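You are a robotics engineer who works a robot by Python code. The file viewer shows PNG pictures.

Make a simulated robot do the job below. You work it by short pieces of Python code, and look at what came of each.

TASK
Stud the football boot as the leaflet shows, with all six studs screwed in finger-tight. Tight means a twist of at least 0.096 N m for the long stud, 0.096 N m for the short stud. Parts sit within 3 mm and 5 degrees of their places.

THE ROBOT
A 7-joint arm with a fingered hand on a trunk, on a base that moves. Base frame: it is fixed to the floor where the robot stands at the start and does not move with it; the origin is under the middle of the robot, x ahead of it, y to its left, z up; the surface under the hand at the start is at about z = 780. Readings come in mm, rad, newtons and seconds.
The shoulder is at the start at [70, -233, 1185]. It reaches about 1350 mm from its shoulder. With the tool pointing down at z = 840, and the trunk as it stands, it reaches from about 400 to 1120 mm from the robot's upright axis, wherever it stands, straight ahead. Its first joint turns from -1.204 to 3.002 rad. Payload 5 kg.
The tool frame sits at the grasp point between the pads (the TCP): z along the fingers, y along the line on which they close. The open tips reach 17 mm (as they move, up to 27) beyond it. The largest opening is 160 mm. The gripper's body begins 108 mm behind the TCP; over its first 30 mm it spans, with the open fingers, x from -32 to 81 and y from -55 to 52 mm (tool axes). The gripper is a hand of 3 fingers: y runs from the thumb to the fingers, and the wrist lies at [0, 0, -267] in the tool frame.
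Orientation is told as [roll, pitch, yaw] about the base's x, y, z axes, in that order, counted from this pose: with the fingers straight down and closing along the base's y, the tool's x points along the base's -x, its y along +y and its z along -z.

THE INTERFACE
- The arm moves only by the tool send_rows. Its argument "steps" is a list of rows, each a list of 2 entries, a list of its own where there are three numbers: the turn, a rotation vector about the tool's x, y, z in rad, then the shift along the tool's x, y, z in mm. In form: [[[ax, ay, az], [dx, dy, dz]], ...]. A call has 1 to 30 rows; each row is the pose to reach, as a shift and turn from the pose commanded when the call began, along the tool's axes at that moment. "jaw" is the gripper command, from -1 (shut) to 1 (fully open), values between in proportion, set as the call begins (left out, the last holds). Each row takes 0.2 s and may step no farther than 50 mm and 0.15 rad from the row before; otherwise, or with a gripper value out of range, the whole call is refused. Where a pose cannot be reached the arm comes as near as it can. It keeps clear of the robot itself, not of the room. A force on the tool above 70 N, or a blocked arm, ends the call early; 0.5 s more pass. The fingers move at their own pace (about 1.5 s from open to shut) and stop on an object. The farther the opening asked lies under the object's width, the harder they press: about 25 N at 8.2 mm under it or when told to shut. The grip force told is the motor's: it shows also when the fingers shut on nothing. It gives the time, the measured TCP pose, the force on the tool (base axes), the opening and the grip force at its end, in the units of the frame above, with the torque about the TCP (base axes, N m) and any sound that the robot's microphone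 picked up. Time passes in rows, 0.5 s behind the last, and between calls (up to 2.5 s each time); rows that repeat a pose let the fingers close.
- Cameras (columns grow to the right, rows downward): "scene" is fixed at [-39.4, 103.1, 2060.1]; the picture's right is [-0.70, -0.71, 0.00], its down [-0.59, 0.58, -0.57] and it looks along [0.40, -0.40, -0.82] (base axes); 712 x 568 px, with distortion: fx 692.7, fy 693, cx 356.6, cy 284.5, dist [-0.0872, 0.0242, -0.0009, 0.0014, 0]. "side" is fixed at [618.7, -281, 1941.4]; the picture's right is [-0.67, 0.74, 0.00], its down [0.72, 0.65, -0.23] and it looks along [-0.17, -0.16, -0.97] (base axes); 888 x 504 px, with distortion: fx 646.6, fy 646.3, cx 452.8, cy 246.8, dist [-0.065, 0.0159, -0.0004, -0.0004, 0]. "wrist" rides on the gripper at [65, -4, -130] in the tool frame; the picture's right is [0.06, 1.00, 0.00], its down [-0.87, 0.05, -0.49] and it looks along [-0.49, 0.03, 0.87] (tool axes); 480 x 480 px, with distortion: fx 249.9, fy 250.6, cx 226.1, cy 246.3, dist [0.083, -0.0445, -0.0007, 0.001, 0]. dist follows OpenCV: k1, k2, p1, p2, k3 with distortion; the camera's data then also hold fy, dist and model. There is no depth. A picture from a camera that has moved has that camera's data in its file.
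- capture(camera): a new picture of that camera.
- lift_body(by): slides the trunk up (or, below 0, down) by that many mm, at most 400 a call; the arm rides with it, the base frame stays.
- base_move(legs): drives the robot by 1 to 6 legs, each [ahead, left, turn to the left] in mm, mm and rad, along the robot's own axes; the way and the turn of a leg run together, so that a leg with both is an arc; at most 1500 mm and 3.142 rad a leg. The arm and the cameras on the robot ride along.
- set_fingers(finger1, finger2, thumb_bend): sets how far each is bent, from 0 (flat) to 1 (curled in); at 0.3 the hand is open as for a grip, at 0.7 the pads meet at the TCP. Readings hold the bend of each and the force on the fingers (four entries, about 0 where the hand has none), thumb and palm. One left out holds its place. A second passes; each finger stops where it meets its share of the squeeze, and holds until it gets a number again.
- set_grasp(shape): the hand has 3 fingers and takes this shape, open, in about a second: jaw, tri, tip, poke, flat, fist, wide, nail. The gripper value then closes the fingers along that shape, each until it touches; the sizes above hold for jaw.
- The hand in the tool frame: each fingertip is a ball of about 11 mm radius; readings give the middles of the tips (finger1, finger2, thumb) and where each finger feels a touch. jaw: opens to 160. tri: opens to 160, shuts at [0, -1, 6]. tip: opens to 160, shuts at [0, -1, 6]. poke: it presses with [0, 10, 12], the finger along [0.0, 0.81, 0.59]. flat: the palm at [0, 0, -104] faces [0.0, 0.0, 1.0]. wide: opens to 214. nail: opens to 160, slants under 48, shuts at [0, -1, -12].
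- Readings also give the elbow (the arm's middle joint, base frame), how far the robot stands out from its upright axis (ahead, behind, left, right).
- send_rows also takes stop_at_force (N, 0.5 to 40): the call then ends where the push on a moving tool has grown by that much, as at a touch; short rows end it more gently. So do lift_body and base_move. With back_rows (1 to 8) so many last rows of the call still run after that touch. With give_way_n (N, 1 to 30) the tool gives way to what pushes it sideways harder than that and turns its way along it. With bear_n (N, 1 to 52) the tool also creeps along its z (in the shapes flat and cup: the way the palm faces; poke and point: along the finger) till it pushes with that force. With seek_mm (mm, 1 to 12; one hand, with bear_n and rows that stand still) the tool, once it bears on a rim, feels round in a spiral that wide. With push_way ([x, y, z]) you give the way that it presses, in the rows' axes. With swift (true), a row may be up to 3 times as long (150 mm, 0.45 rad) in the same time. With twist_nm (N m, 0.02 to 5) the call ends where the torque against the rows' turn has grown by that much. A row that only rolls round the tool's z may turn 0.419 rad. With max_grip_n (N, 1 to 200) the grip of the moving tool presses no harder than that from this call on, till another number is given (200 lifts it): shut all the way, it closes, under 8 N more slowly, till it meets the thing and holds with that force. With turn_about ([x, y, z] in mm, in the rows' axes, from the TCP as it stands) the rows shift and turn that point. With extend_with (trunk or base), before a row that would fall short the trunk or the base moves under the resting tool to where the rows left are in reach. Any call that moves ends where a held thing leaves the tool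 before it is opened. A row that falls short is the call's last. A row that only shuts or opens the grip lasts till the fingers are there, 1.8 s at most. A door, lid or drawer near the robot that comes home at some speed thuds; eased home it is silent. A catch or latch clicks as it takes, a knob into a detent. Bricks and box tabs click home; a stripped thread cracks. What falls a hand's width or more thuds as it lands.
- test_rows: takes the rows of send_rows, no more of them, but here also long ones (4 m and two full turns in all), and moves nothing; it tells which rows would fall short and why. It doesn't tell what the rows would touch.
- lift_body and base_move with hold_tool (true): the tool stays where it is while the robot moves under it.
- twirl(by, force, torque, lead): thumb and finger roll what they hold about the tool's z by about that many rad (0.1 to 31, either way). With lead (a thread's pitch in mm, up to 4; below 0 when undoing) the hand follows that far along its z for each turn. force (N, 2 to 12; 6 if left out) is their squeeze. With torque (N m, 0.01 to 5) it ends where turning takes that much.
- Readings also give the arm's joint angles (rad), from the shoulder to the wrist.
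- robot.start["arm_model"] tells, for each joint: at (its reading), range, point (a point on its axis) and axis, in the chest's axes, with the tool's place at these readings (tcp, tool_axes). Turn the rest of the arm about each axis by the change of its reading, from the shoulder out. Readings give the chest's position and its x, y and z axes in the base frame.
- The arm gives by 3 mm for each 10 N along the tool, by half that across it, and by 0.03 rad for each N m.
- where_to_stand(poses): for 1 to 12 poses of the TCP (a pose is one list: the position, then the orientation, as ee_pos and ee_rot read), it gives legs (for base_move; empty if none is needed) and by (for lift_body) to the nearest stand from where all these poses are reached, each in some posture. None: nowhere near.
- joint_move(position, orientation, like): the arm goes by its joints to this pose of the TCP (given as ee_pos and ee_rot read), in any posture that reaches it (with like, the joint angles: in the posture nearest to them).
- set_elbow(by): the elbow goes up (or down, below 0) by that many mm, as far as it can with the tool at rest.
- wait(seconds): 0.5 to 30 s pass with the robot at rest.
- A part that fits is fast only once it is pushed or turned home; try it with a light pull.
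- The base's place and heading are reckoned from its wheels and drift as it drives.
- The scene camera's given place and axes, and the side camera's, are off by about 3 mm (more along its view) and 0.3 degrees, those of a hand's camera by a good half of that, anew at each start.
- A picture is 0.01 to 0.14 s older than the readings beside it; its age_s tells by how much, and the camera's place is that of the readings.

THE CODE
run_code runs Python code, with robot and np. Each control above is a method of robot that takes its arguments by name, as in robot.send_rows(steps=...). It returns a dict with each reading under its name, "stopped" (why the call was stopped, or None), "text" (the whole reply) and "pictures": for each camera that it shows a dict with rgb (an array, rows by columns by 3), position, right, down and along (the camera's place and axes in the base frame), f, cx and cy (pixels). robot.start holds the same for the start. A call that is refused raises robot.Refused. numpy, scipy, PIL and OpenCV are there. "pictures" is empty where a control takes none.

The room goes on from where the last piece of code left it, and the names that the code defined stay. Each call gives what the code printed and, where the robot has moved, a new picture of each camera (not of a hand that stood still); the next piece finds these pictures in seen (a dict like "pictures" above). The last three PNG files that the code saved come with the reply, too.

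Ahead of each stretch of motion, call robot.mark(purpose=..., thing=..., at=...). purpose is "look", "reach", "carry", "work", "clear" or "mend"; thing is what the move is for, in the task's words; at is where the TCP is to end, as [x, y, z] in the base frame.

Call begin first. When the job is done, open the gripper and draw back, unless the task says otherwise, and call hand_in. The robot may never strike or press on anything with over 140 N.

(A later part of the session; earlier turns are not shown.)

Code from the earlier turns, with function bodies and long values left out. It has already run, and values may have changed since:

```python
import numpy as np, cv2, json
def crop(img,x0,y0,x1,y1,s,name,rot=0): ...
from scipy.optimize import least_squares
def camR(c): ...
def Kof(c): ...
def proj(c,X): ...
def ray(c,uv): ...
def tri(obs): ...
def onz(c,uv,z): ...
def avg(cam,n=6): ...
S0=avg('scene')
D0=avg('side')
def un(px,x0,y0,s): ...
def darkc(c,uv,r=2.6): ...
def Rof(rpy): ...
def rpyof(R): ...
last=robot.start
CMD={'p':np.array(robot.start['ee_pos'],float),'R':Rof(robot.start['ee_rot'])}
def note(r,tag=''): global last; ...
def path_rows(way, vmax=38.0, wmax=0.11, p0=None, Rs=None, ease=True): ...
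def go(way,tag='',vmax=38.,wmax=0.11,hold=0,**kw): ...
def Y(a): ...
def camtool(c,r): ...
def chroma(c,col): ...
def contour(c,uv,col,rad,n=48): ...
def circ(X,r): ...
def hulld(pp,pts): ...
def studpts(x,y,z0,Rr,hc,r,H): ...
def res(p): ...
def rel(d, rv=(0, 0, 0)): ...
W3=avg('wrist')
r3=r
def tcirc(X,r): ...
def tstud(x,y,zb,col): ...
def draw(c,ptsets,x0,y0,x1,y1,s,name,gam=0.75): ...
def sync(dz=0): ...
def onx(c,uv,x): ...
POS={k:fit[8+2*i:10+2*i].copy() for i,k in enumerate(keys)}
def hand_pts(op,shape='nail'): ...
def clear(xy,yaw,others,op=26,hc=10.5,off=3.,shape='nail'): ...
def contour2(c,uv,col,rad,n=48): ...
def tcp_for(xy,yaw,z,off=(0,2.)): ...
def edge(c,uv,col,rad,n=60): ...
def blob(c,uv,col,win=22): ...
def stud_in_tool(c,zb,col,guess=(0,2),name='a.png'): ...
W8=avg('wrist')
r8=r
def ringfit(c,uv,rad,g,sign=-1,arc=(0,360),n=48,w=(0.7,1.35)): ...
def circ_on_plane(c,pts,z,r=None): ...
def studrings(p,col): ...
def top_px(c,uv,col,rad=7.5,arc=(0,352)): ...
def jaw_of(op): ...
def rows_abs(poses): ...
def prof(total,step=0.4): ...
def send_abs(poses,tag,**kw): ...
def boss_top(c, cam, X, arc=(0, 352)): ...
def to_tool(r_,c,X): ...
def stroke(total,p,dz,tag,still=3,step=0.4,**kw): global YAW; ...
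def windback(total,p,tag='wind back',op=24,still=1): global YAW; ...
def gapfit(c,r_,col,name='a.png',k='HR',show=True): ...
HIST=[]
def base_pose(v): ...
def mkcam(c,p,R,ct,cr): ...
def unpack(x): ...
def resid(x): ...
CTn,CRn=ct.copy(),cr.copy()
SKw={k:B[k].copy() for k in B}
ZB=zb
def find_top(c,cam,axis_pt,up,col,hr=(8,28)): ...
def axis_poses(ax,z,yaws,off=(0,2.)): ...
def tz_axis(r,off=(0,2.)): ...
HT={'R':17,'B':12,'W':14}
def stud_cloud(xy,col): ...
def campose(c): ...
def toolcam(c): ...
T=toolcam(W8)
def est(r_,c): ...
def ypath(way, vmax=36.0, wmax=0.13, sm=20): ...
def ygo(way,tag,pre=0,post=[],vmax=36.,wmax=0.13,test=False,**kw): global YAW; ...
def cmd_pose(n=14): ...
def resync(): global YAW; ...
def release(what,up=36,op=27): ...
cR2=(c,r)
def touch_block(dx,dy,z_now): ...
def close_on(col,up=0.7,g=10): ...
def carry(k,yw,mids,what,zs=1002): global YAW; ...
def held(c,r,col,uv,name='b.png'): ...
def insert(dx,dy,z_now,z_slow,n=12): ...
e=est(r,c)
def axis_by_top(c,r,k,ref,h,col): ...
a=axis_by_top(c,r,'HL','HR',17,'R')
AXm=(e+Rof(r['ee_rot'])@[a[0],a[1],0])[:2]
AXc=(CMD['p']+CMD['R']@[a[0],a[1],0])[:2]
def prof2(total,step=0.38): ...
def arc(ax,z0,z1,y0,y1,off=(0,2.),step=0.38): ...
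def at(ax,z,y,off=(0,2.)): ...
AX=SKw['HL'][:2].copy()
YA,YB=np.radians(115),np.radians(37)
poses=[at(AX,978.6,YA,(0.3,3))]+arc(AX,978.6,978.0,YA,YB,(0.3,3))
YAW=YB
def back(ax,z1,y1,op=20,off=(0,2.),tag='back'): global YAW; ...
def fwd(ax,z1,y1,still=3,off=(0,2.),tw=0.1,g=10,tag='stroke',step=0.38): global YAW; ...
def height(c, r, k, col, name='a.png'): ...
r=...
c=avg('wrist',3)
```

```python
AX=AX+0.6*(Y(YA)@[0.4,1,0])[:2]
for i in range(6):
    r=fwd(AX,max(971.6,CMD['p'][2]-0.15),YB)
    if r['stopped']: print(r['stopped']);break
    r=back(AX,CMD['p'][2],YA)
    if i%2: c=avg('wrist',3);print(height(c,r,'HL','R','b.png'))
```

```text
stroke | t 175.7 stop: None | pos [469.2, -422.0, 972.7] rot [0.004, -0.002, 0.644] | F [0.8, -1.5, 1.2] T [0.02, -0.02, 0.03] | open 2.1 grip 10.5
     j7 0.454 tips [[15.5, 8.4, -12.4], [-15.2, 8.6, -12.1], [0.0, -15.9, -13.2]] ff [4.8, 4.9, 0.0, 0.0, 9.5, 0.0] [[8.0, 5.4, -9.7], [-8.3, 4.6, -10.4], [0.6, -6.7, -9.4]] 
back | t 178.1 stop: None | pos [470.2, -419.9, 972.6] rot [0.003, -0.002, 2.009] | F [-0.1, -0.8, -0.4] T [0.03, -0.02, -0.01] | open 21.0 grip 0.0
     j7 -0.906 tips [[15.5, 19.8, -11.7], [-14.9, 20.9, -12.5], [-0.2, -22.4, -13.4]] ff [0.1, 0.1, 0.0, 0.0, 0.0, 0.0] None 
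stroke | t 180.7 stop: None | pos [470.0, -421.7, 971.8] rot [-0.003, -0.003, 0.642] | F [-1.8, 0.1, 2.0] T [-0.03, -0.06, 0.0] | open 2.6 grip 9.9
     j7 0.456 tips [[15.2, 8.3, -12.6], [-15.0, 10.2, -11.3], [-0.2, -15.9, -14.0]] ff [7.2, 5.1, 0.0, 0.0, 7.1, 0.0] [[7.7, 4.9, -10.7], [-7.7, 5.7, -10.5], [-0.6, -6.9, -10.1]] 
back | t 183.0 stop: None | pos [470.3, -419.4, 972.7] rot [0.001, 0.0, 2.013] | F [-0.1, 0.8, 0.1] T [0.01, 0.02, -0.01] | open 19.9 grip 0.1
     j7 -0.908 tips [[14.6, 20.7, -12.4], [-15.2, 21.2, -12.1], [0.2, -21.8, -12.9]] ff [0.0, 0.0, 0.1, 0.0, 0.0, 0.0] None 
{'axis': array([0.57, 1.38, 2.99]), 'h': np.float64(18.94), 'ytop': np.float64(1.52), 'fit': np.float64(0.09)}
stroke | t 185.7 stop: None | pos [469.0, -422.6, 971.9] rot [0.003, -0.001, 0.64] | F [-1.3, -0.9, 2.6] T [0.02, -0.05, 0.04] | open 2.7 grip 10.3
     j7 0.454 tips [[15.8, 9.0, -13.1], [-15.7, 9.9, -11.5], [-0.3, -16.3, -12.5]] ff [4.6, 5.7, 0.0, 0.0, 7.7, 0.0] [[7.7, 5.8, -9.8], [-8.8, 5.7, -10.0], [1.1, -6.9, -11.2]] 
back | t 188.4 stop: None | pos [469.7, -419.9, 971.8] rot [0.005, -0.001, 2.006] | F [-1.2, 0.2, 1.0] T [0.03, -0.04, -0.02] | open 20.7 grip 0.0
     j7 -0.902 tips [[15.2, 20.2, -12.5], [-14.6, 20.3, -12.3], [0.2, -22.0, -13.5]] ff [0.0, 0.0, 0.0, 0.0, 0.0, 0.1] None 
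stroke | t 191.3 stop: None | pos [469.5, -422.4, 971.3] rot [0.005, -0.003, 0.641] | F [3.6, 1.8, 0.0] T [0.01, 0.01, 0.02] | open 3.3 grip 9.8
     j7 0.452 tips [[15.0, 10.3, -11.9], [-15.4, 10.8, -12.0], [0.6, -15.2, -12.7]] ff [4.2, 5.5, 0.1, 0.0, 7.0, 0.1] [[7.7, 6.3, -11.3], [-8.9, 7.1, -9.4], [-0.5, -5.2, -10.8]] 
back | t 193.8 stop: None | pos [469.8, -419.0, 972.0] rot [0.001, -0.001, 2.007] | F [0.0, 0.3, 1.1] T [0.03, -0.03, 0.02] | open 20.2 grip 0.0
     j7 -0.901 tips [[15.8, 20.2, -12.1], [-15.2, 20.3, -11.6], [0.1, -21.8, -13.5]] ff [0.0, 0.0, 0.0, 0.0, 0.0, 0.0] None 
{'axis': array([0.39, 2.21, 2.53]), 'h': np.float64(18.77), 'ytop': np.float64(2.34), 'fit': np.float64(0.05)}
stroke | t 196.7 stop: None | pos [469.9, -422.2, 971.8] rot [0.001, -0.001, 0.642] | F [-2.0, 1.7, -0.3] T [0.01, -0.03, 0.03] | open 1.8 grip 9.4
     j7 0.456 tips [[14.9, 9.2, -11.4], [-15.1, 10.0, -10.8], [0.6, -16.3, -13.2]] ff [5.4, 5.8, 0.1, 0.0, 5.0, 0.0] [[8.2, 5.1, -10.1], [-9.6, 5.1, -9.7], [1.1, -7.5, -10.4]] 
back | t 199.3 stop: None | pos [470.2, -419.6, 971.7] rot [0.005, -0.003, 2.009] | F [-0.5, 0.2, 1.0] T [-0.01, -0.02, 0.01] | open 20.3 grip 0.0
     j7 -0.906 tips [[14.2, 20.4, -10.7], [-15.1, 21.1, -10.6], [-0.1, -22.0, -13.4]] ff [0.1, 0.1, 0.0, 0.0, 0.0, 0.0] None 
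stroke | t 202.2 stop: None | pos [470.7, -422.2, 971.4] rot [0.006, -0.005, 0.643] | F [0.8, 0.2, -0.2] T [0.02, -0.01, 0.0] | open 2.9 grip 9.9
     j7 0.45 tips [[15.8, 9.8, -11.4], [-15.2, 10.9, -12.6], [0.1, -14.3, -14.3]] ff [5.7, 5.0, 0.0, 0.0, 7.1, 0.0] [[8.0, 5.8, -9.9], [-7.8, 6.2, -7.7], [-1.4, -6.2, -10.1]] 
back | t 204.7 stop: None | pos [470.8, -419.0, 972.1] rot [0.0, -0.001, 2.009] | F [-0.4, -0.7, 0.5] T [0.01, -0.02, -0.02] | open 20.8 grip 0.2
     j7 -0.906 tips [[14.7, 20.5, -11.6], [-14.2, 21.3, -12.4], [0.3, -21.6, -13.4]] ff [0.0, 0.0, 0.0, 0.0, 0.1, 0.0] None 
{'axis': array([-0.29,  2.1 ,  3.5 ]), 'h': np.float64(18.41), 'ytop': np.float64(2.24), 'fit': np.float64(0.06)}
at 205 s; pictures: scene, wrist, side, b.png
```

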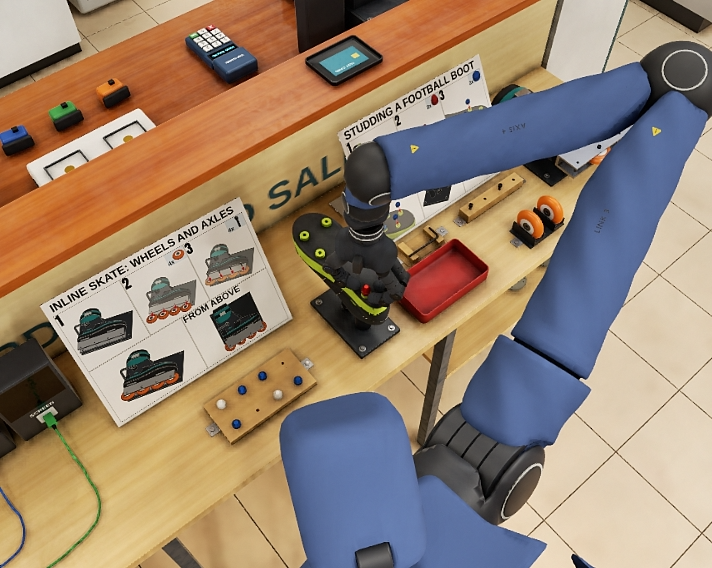

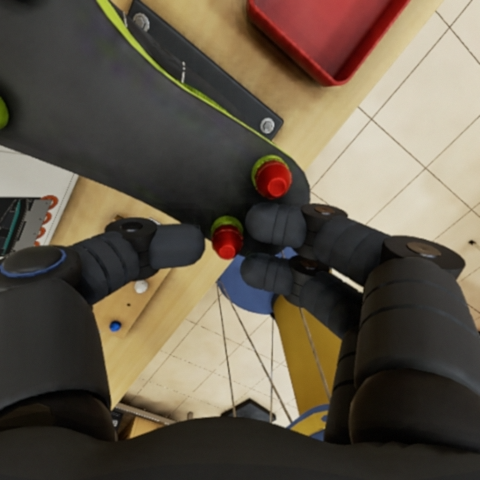

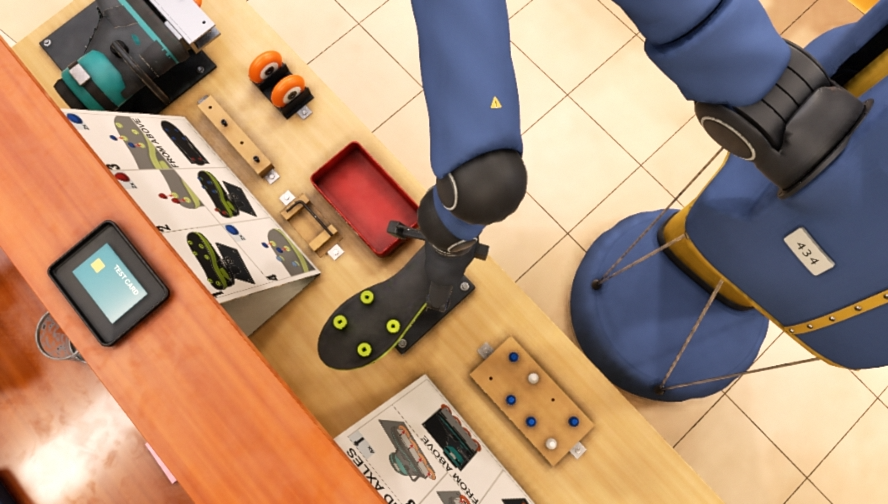

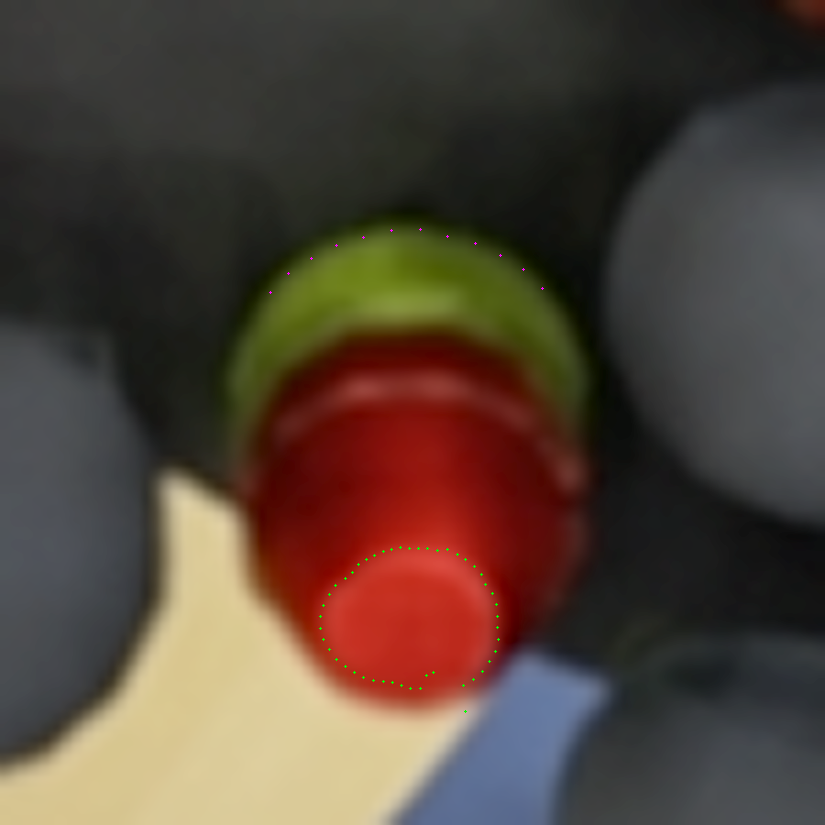

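```python
for i in range(10):
    r=fwd(AX,max(971.2,CMD['p'][2]-0.1),YB,tw=0.08,g=13)
    if r['stopped']: print(r['stopped']);break
    if tz_axis(r)>0.075: print('torque at the end',tz_axis(r));break
    r=back(AX,CMD['p'][2],YA)
    if i%2: c=avg('wrist',3);h=height(c,r,'HL','R','b.png');print(h)
print(np.degrees(YAW))
```

```text
stroke | t 207.7 stop: None | pos [470.4, -421.3, 970.7] rot [0.0, -0.004, 0.64] | F [0.9, -2.3, 4.4] T [0.03, 0.01, 0.04] | open 1.6 grip 13.2
     j7 0.457 tips [[15.1, 7.9, -12.9], [-15.4, 9.5, -12.0], [-0.3, -14.3, -14.5]] ff [6.7, 8.1, 0.0, 0.0, 12.6, 0.1] [[8.5, 3.2, -10.1], [-8.3, 4.2, -7.4], [1.0, -7.2, -9.3]] 
back | t 211.2 stop: None | pos [470.7, -420.6, 971.7] rot [-0.002, -0.001, 2.008] | F [0.6, 0.5, -0.4] T [-0.07, 0.03, -0.02] | open 21.2 grip 0.1
     j7 -0.902 tips [[13.7, 21.1, -12.0], [-14.4, 20.1, -11.9], [0.3, -22.0, -13.7]] ff [0.0, 0.0, 0.0, 0.0, 0.1, 0.0] None 
stroke | t 214.2 stop: None | pos [469.3, -421.6, 973.4] rot [0.005, -0.002, 0.647] | F [1.5, -0.1, 1.6] T [-0.01, -0.02, 0.02] | open 2.9 grip 13.5
     j7 0.452 tips [[14.6, 8.7, -12.0], [-15.1, 8.6, -13.6], [0.1, -15.9, -14.2]] ff [7.6, 5.7, 0.0, 0.0, 9.8, 0.0] [[8.2, 4.5, -9.3], [-8.2, 5.3, -7.9], [-0.6, -6.6, -9.1]] 
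back | t 216.5 stop: None | pos [471.5, -419.8, 970.9] rot [0.003, 0.0, 2.008] | F [0.3, -0.1, -0.4] T [0.0, 0.04, 0.04] | open 19.9 grip 0.0
     j7 -0.901 tips [[15.7, 21.1, -11.6], [-14.2, 21.3, -10.9], [0.3, -21.6, -13.0]] ff [0.1, 0.0, 0.0, 0.0, 0.1, 0.0] None 
{'axis': array([0.21, 2.73, 1.81]), 'h': np.float64(18.18), 'ytop': np.float64(2.99), 'fit': np.float64(0.04)}
stroke | t 219.1 stop: None | pos [470.0, -422.5, 971.6] rot [0.006, -0.004, 0.645] | F [1.3, -2.9, 1.1] T [0.01, -0.02, 0.06] | open 1.7 grip 13.4
     j7 0.452 tips [[14.4, 7.9, -11.5], [-14.7, 9.6, -12.1], [0.2, -15.3, -13.2]] ff [5.7, 6.3, 0.0, 0.0, 11.6, 0.0] [[8.4, 4.1, -8.9], [-9.3, 5.2, -8.9], [1.4, -6.8, -9.8]] 
back | t 221.6 stop: None | pos [470.3, -419.2, 971.4] rot [0.001, -0.002, 2.009] | F [-0.3, 0.0, 0.1] T [-0.02, -0.01, -0.03] | open 20.9 grip 0.3
     j7 -0.904 tips [[15.0, 19.9, -11.5], [-15.0, 20.9, -12.2], [-0.1, -21.9, -12.8]] ff [0.1, 0.1, 0.0, 0.0, 0.0, 0.1] None 
stroke | t 224.3 stop: None | pos [470.3, -422.4, 970.3] rot [0.003, -0.005, 0.641] | F [-1.0, -4.3, 2.4] T [0.05, -0.02, 0.02] | open 3.5 grip 12.0
     j7 0.452 tips [[15.1, 8.9, -13.4], [-14.3, 11.0, -12.5], [-0.2, -14.1, -14.2]] ff [8.4, 5.2, 0.1, 0.0, 12.1, 0.1] [[7.4, 5.4, -9.7], [-7.7, 5.9, -6.5], [-0.9, -6.0, -8.9]] 
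back | t 227.0 stop: None | pos [469.9, -420.6, 971.6] rot [0.001, -0.002, 2.007] | F [1.3, -0.5, -0.2] T [-0.02, 0.05, 0.0] | open 21.1 grip 0.0
     j7 -0.904 tips [[15.2, 21.3, -12.2], [-14.5, 19.8, -12.1], [-0.2, -22.0, -14.5]] ff [0.0, 0.0, 0.0, 0.0, 0.0, 0.1] None 
{'axis': array([-0.1 ,  2.16,  2.46]), 'h': np.float64(17.62), 'ytop': np.float64(2.22), 'fit': np.float64(0.05)}
stroke | t 229.7 stop: None | pos [469.8, -422.0, 970.2] rot [0.005, -0.003, 0.641] | F [-1.9, 3.0, 1.2] T [0.01, 0.0, 0.01] | open 1.8 grip 12.6
     j7 0.452 tips [[15.2, 7.4, -12.7], [-15.1, 10.2, -12.2], [0.0, -14.5, -14.1]] ff [6.4, 8.1, 0.1, 0.0, 8.5, 0.0] [[8.3, 4.4, -9.6], [-8.9, 5.0, -7.6], [1.2, -4.7, -10.0]] 
back | t 232.2 stop: None | pos [469.4, -421.8, 971.9] rot [0.001, -0.004, 2.008] | F [0.4, -1.2, 0.4] T [0.0, -0.01, 0.0] | open 20.8 grip 0.0
     j7 -0.908 tips [[14.9, 19.6, -12.4], [-14.7, 21.3, -11.7], [0.3, -22.0, -12.9]] ff [0.0, 0.0, 0.0, 0.0, 0.0, 0.0] None 
stroke | t 235.0 stop: None | pos [469.2, -422.3, 972.6] rot [0.004, -0.003, 0.644] | F [-1.5, 1.2, 1.9] T [0.04, 0.0, -0.03] | open 2.0 grip 12.7
     j7 0.45 tips [[15.3, 7.7, -12.5], [-15.4, 11.0, -11.1], [-0.2, -14.7, -13.0]] ff [7.5, 8.8, 0.0, 0.0, 9.3, 0.0] [[5.9, 5.8, -10.1], [-9.5, 4.3, -6.4], [-0.1, -7.2, -9.8]] 
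back | t 237.3 stop: None | pos [469.7, -420.9, 971.9] rot [0.0, -0.001, 2.011] | F [0.3, 1.2, 0.8] T [0.0, 0.04, 0.06] | open 20.4 grip 0.0
     j7 -0.908 tips [[14.6, 20.8, -12.1], [-15.5, 20.2, -11.9], [-0.2, -21.9, -12.6]] ff [0.0, 0.1, 0.0, 0.0, 0.0, 0.0] None 
{'axis': array([-0.38,  1.99,  2.74]), 'h': np.float64(17.38), 'ytop': np.float64(2.13), 'fit': np.float64(0.05)}
stroke | t 239.9 stop: None | pos [470.0, -423.8, 972.0] rot [0.001, -0.003, 0.642] | F [-0.7, 2.4, 1.7] T [0.02, 0.01, 0.02] | open 2.6 grip 13.2
     j7 0.452 tips [[14.7, 8.6, -13.1], [-15.3, 10.2, -13.8], [-0.5, -14.8, -14.2]] ff [6.7, 6.4, 0.0, 0.0, 8.7, 0.0] [[8.0, 3.9, -9.9], [-8.4, 4.7, -8.8], [0.2, -6.3, -10.2]] 
back | t 242.2 stop: None | pos [471.1, -421.0, 971.7] rot [0.003, 0.0, 2.011] | F [1.1, -0.7, -0.5] T [0.03, -0.02, 0.02] | open 20.2 grip 0.1
     j7 -0.908 tips [[15.2, 20.3, -12.4], [-15.1, 20.0, -11.4], [-0.4, -22.4, -13.4]] ff [0.1, 0.0, 0.1, 0.0, 0.1, 0.1] None 
stroke | t 244.8 stop: None | pos [470.2, -421.8, 971.9] rot [0.003, -0.005, 0.642] | F [-1.1, 1.3, 0.9] T [0.05, 0.0, 0.0] | open 1.3 grip 12.7
     j7 0.45 tips [[14.9, 7.9, -11.7], [-14.5, 10.7, -11.5], [0.2, -15.4, -13.7]] ff [8.3, 8.9, 0.0, 0.0, 10.2, 0.0] [[6.9, 4.4, -8.5], [-8.8, 4.6, -6.2], [0.0, -5.5, -9.0]] 
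back | t 247.4 stop: None | pos [469.4, -419.5, 970.5] rot [0.001, -0.003, 2.011] | F [-0.5, 0.5, 0.2] T [-0.01, 0.02, 0.03] | open 20.8 grip 0.1
     j7 -0.908 tips [[15.0, 19.8, -12.7], [-15.1, 20.4, -11.6], [0.5, -22.0, -13.2]] ff [0.0, 0.0, 0.0, 0.1, 0.1, 0.0] None 
{'axis': array([0.24, 1.82, 1.7 ]), 'h': np.float64(16.81), 'ytop': np.float64(1.8), 'fit': np.float64(0.05)}
stroke | t 250.1 stop: None | pos [468.5, -423.4, 971.7] rot [0.002, 0.001, 0.645] | F [1.3, -1.4, 0.0] T [0.03, 0.01, 0.11] | open 1.1 grip 13.0
     j7 0.454 tips [[14.6, 8.3, -12.7], [-15.1, 9.9, -12.9], [0.1, -15.0, -13.1]] ff [8.1, 5.6, 0.0, 0.0, 11.1, 0.1] [[7.7, 4.4, -9.8], [-7.7, 4.8, -9.1], [1.5, -6.4, -8.6]] 
torque at the end 0.11039431057878933
37.0
at 250 s; pictures: scene, wrist, side, b.png
```

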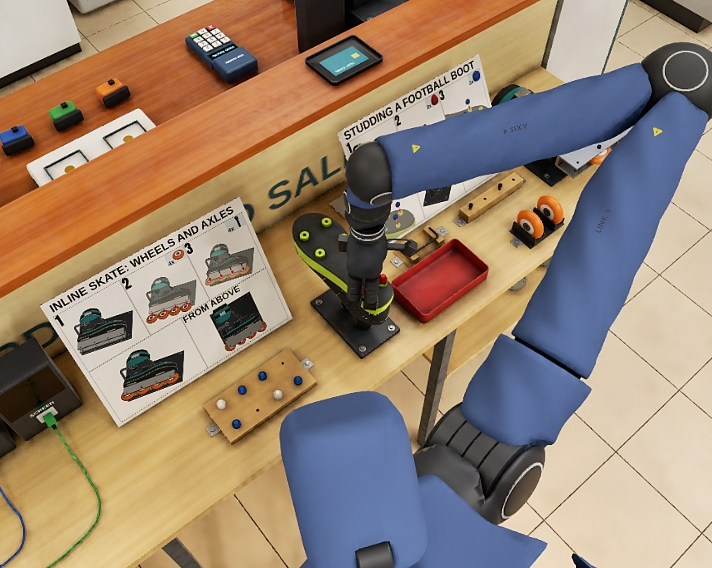

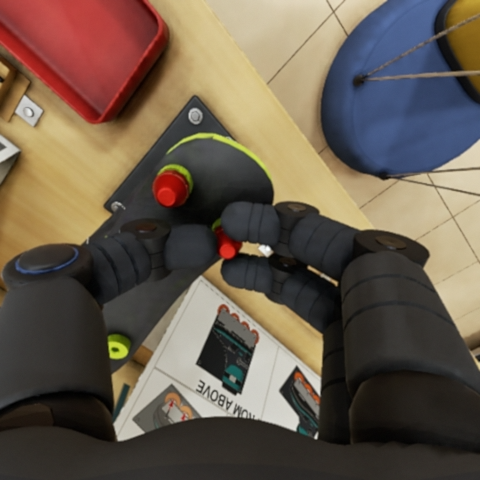

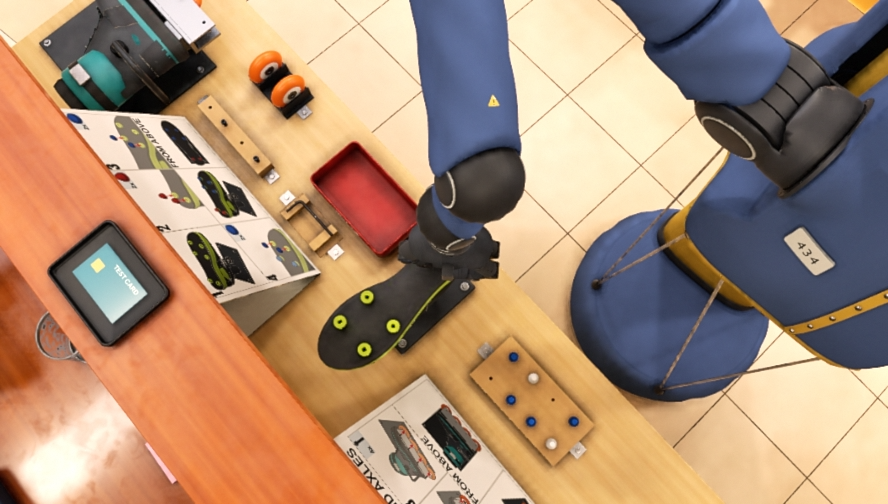

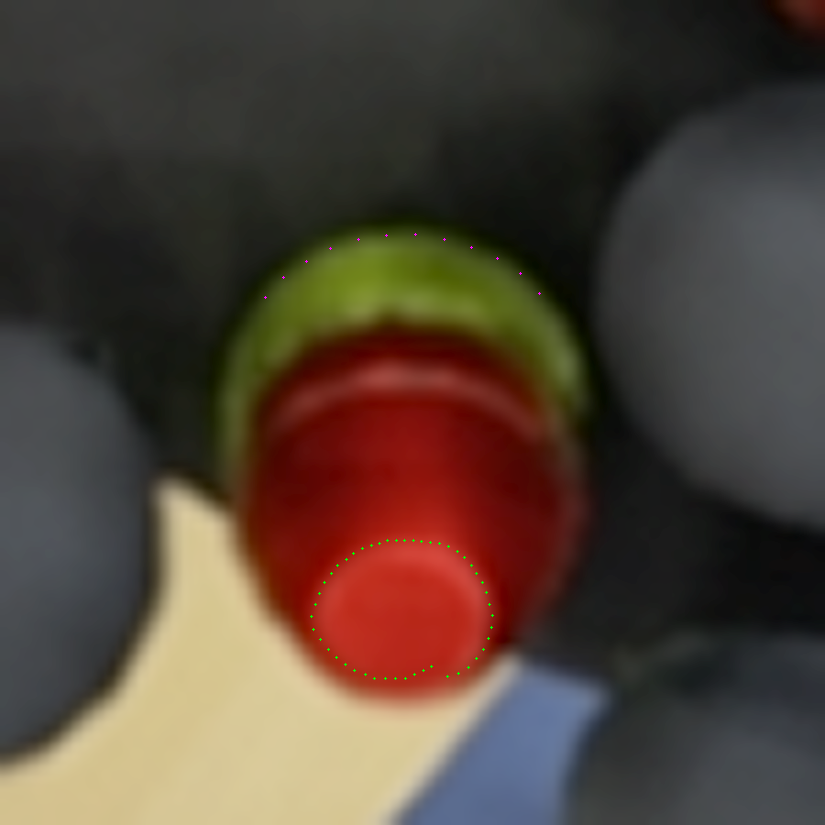

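```python
def tighten(ax,z,off=(0,2.),g=21,tw=0.15,n=14,d=0.05,still=6):
    global YAW
    r=send_abs([at(ax,z,YAW,off)]*still,'firm grip',jaw=-1,max_grip_n=g);t0=tz_axis(r,off);j0=r['joint angles'][6]
    r=send_abs([at(ax,z,YAW-d*i,off) for i in range(1,n+1)],'tighten',twist_nm=tw)
    turned=r['joint angles'][6]-j0;YAW-=turned
    print('   torque before',round(t0,3),'after',round(tz_axis(r,off),3),'turned',round(turned,3),r['stopped'])
    return r
r=back(AX,971.2,np.radians(85));c=avg('wrist');print(height(c,r,'HL','R','a.png'))
r=tighten(AX,971.2)
c=avg('wrist');crop(c['rgb'],180,190,280,280,10,'b.png')
```

```text
back | t 252.0 stop: None | pos [470.4, -419.6, 971.1] rot [0.004, 0.0, 1.487] | F [0.2, 0.3, -0.4] T [0.0, 0.04, 0.02] | open 20.6 grip 0.1
     j7 -0.386 tips [[15.3, 20.1, -11.5], [-14.9, 21.2, -12.6], [-0.4, -21.8, -13.9]] ff [0.0, 0.0, 0.0, 0.1, 0.0, 0.0] None 
{'axis': array([-0.34,  2.3 ,  2.06]), 'h': np.float64(17.13), 'ytop': np.float64(2.33), 'fit': np.float64(0.04)}
firm grip | t 254.1 stop: None | pos [470.8, -420.2, 971.7] rot [0.004, -0.003, 1.482] | F [1.4, -1.2, 2.9] T [0.05, 0.02, 0.0] | open 1.2 grip 21.1
     j7 -0.382 tips [[15.6, 6.5, -13.7], [-15.2, 10.6, -11.8], [-0.2, -15.1, -12.7]] ff [8.8, 12.1, 0.0, 0.0, 16.7, 0.1] [[6.3, 5.4, -9.5], [-9.9, 4.1, -5.1], [-1.2, -5.7, -6.7]] 
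tighten | t 259.5 stop: stopped in row 13: the torque grew by the amount asked; the commanded pose is now the measured one | pos [470.2, -421.7, 973.2] rot [0.004, -0.007, 0.935] | F [2.2, -1.4, 0.8] T [0.03, -0.04, 0.05] | open 0.0 grip 21.4
     j7 0.157 tips [[14.8, 5.2, -14.4], [-15.4, 9.8, -12.3], [0.1, -13.6, -12.7]] ff [13.6, 17.5, 0.0, 0.1, 16.6, 0.0] [[7.3, 3.9, -11.0], [-9.0, 4.1, -7.6], [0.5, -5.9, -5.7]] 
   torque before -0.002 after 0.05 turned 0.539 stopped in row 13: the torque grew by the amount asked; the commanded pose is now the measured one
at 259 s; pictures: scene, wrist, side, a.png, b.png
```

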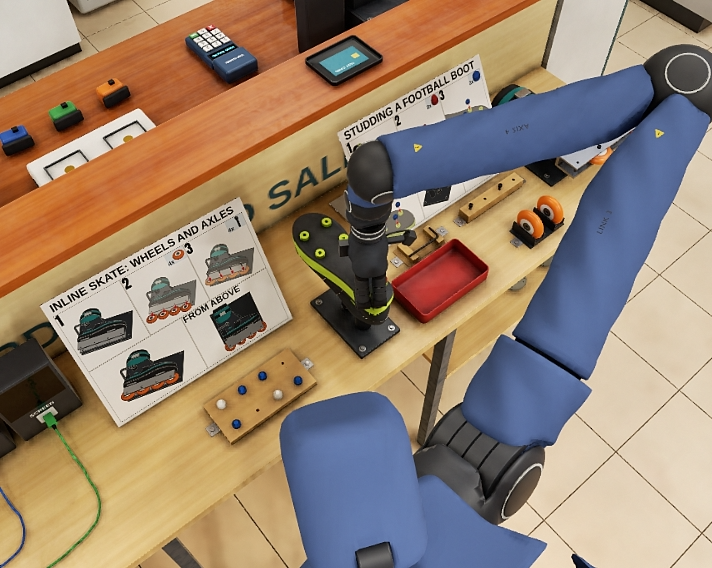

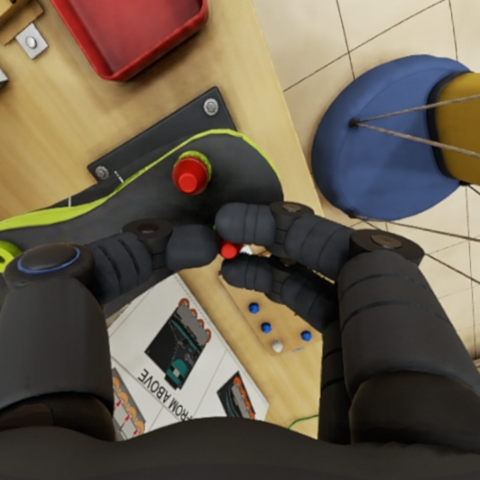

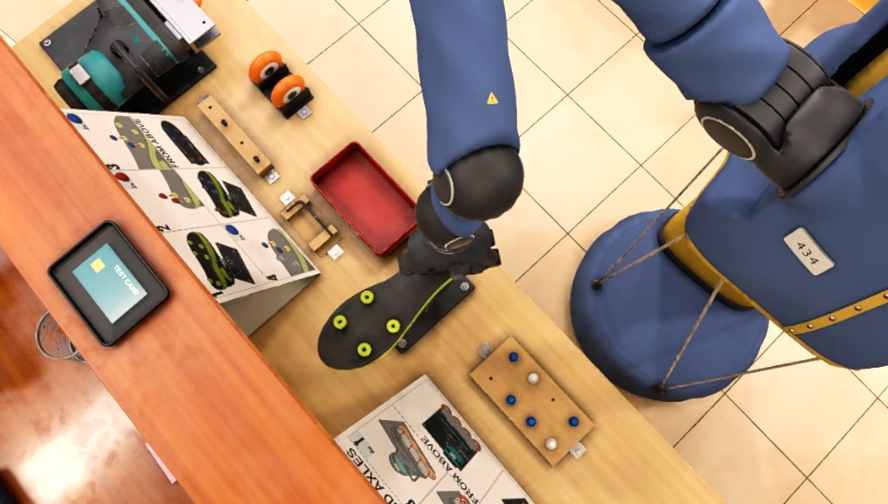

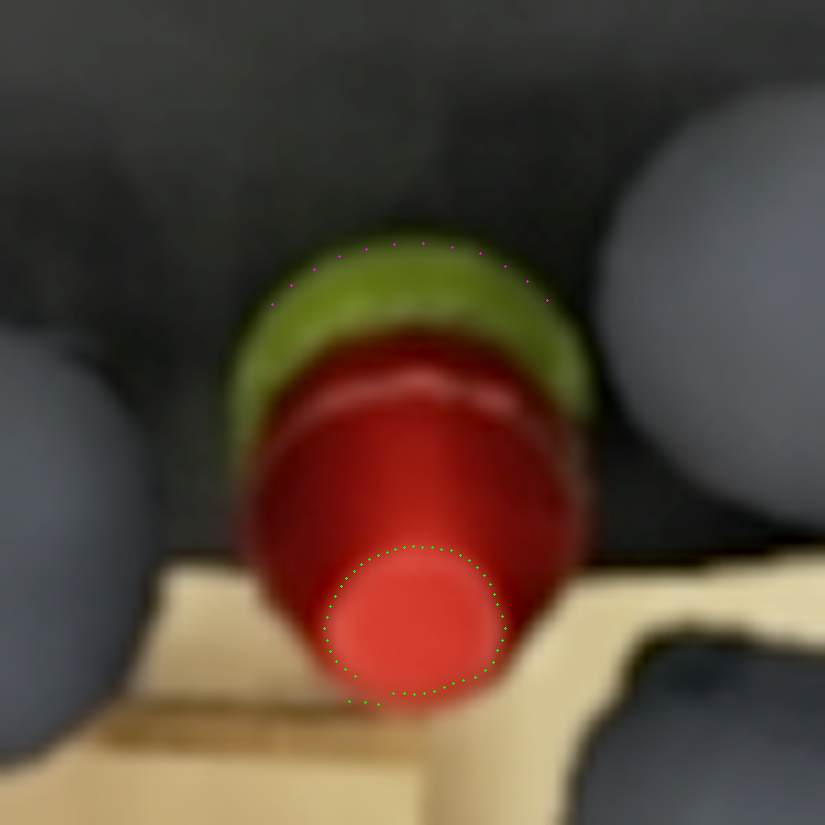

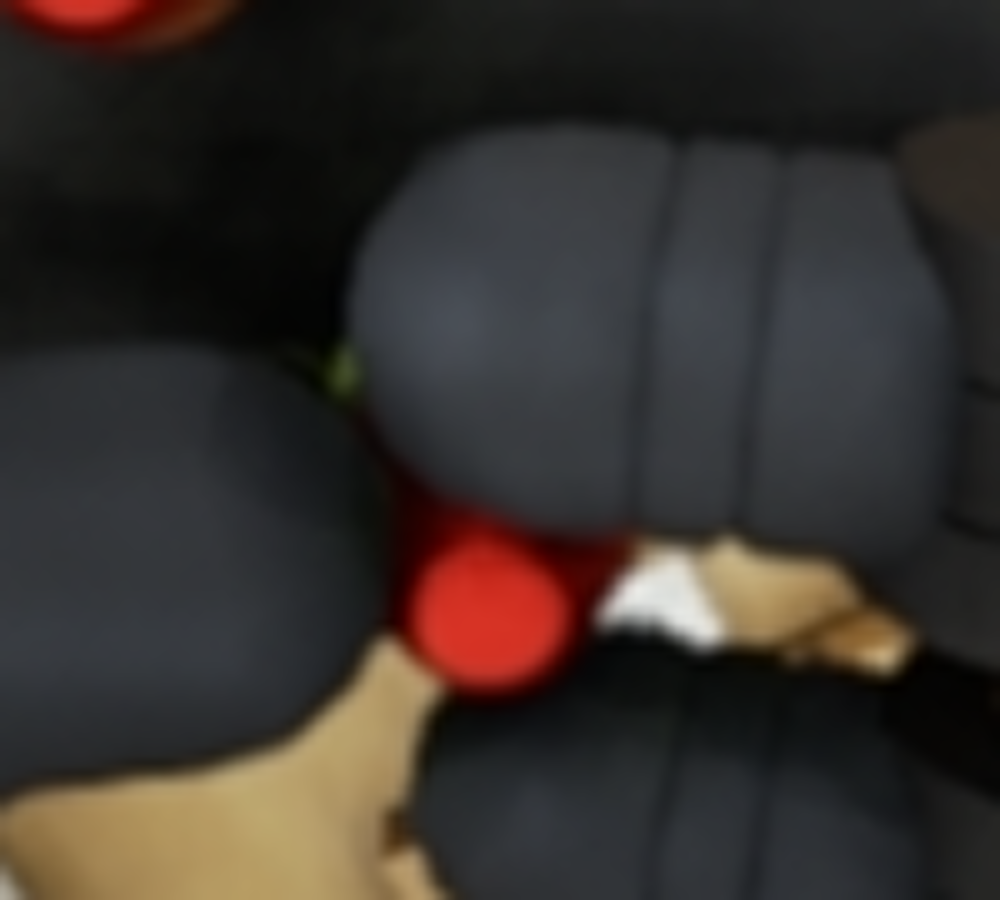

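```python
def worldcam(c,r_):
    pc,Rc=campose(c);p=(pc+np.array(r_['ee_pos']))/2
    return mkcam(c,p,Rof(r_['ee_rot']),CTn,CRn)
def ov(c,r_,k,d,name,w=42,s=11):
    cam=worldcam(c,r_);uv=proj(cam,[*POS[k],800])[0];uv,rad=blob(c,uv,k[0],win=min(40,int(uv[1]),int(479-uv[0])))
    pts=edge(c,uv,k[0],rad)
    s_=least_squares(lambda p:hulld(proj(cam,studpts(p[0],p[1],ZB,*d)),pts),POS[k],loss='soft_l1',f_scale=.3)
    u=uv.astype(int);x0,y0=max(0,u[0]-w),max(0,u[1]-w)
    draw(c,[(proj(cam,studpts(*s_.x,ZB,*d)),(0,255,0))],x0,y0,min(480,x0+2*w),y0+2*w,s,name,gam=0.6);return s_.x
print(ov(*cR2,'B1',(8.4,6.5,4.1,12),'a.png'),ov(W8,r8,'B3',(8.4,6.5,4.1,12),'b.png'),ov(W3,r3,'R2',(8.4,6.5,4.1,16.5),'c.png'))
```

```text
[ 493.767 -252.453] [ 556.49  -159.446] [ 503.311 -155.102]
at 259 s; pictures: a.png, b.png, c.png
```

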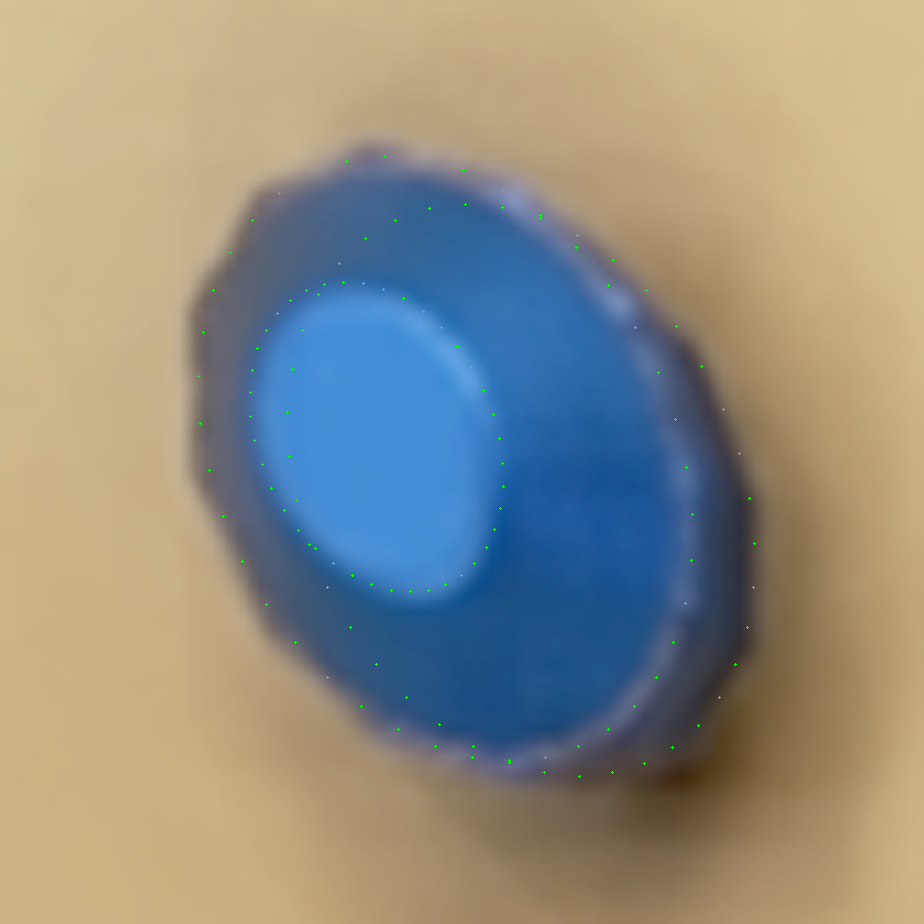

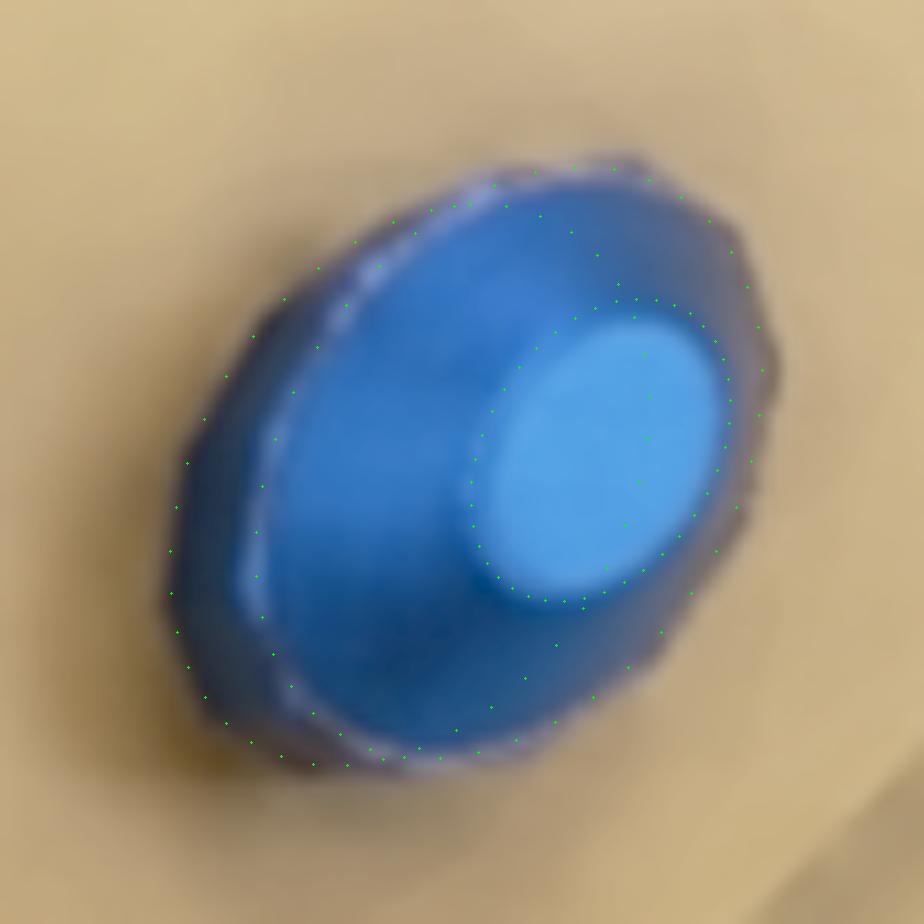

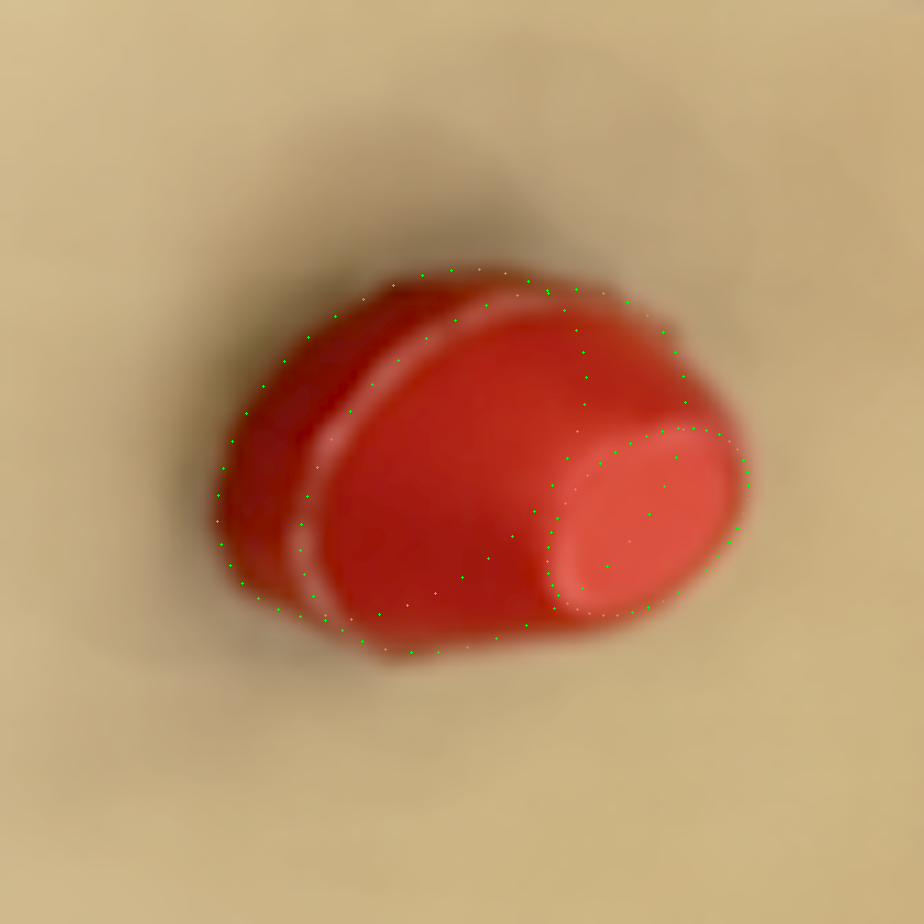

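```python
DIM={'R':(8.4,6.5,4.1,16.5),'B':(8.4,6.5,4.05,12.)}
POS['B1']=(POS['B1']+[493.8,-252.5])/2;POS['B3']=(POS['B3']+[556.5,-159.0])/2
POS['W1']=(POS['B1']+POS['R2'])/2;POS['W2']=2*POS['B3']-POS['B2']
def stud_cloud(xy,col):
    H=HT[col]; return np.concatenate([circ([xy[0],xy[1],h],8.8 if h<=7 else 8.8-(h-7)/(H-7)*4.6) for h in np.linspace(0,H,9)])
rem={k:POS[k] for k in ['B1','B2','B3','B4','W1','W2']}
yaws=np.arange(30,260,10)
print('   ',' '.join('%4d'%y for y in yaws))
for k in ['B1','B2','B3','B4']:
    xy=rem.pop(k);print(k,' ',' '.join('%4.0f'%clear(xy,np.radians(y),[(v,n[0]) for n,v in rem.items()],op=27,off=2.3) for y in yaws))
resync()
for k in ['MR','ML','TR','TL']:
    sv=CMD['p'].copy()
    print(k,robot.test_rows(steps=rows_abs([(CMD['p']+[0,0,40],Y(YAW)),(np.r_[SKw[k][:2],1010],Y(YAW)),(np.r_[SKw[k][:2],986],Y(YAW))]))['text'].split('\n')[0])
print('football leaflet',tri([(S0,(380,250)),(D0,(320,273))]),tri([(S0,(337,132)),(D0,(220,302))]))
```

```text
30   40   50   60   70   80   90  100  110  120  130  140  150  160  170  180  190  200  210  220  230  240  250
B1     -2    3    7   11   15   19   24   18   11    6    5    8    2   -4  -10  -10   -3    3    9   15   20   25   28
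B2     -1    3    1   -5   -6   -1   -1   -6   -5    1    6    9    3   -3   -8   -8   -2    3   10   16   11    5   -2
B3     -1    3    8   10   11   16   16   11    9   11   14    9    3   -3   -9   -9   -3    3    8    5    7   11   19
B4     24   18   11    5   -2   -8   -8   -2    5   11   18   24   28   30   28   23   19   15   11    6    1   -5   -6
commanded [ 470.251 -422.218  972.132] [ 0.003 -0.007  0.936] 0.24 14 measured [470.2, -421.7, 973.2] [0.004, -0.007, 0.935]
MR every row is in reach
ML every row is in reach
TR every row is in reach
TL every row is in reach
football leaflet (array([ 613.215, -611.882,  790.823]), [np.float64(0.8742893694411343), np.float64(0.8742893694412888)]) (array([ 734.487, -600.341, 1082.205]), [np.float64(0.4208528518922352), np.float64(0.4208528518923393)])
at 259 s; pictures: scene, wrist, side
```

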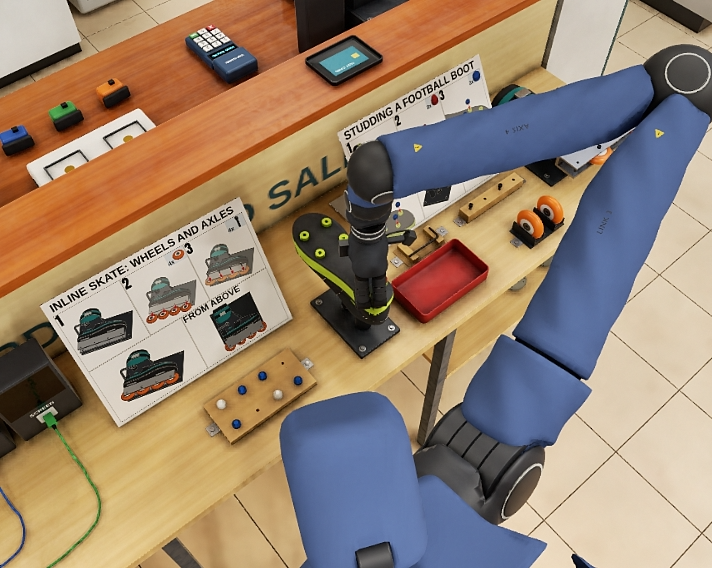

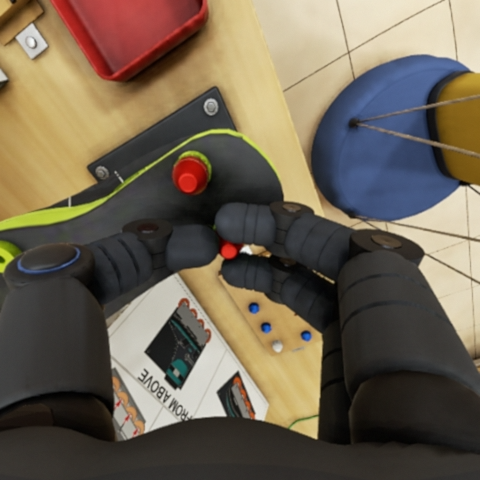

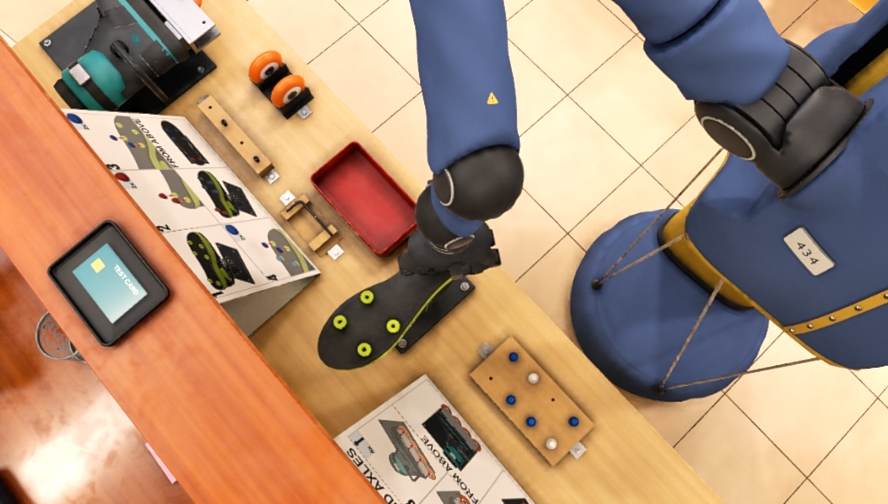

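```python
def plane(c,a,b):
    o,d1=ray(c,a);_,d2=ray(c,b);n=np.cross(d1,d2);n/=np.linalg.norm(n);return n,n@o
crop(S0['rgb'],0,0,500,330,2,'b.png')
release("second long (red) stud",up=32)
def reach_stud(k,yw,mids,what):
    xy=POS[k];off=(0,2.3)
    robot.mark(purpose="reach",thing=what,at=[round(float(v),1) for v in tcp_for(xy,yw,793,off)])
    way=mids+[(tcp_for(xy,yw,838,off),yw),(tcp_for(xy,yw,805,off),yw)]
    post=[(tcp_for(xy,yw,z,off),Y(yw)) for z in (800,797.5,796.5)]
    poses=ypath(way)+post;t=robot.test_rows(steps=rows_abs(poses))['text'];assert 'every row is in reach' in t,t
    r=ygo(way,'to '+k,post=post,jaw=jaw_of(25))
    c=avg('wrist');e=est(r,c);s_=stud_in_tool(c,e[2]-ZB,k[0]);print(e,CMD['p'],s_);return r,c,e,s_[0]
r,c,e,so=reach_stud('B1',np.radians(90),[([480,-320,1000],1.25),([492,-262,915],1.5)],"first short (blue) stud")
```

```text
release | t 260.9 stop: None | pos [470.6, -423.1, 1003.4] rot [-0.003, 0.002, 0.935] | F [0.2, 0.1, 0.6] T [-0.01, 0.0, -0.04] | open 26.7 grip 0.1
     j7 0.154 tips [[14.9, 24.7, -12.0], [-14.8, 24.2, -11.9], [-0.3, -26.4, -13.4]] ff [0.0, 0.0, 0.1, 0.0, 0.1, 0.0] None 
to B1 | t 263.9 stop: None | pos [496.0, -251.9, 797.1] rot [0.0, -0.002, 1.568] | F [-0.4, 0.0, 0.5] T [-0.01, 0.02, 0.0] | open 26.0 grip 0.1
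     j7 -0.066 tips [[15.3, 23.4, -11.5], [-14.5, 23.0, -11.9], [-0.2, -25.2, -12.7]] ff [0.0, 0.1, 0.1, 0.1, 0.0, 0.0] None 
[ 496.669 -251.586  796.755] [ 496.267 -252.724  796.5  ] (array([ 1.27 ,  2.504, -1.034]), np.float64(0.4427845002210639))
at 264 s; pictures: scene, wrist, side, b.png, a.png
```

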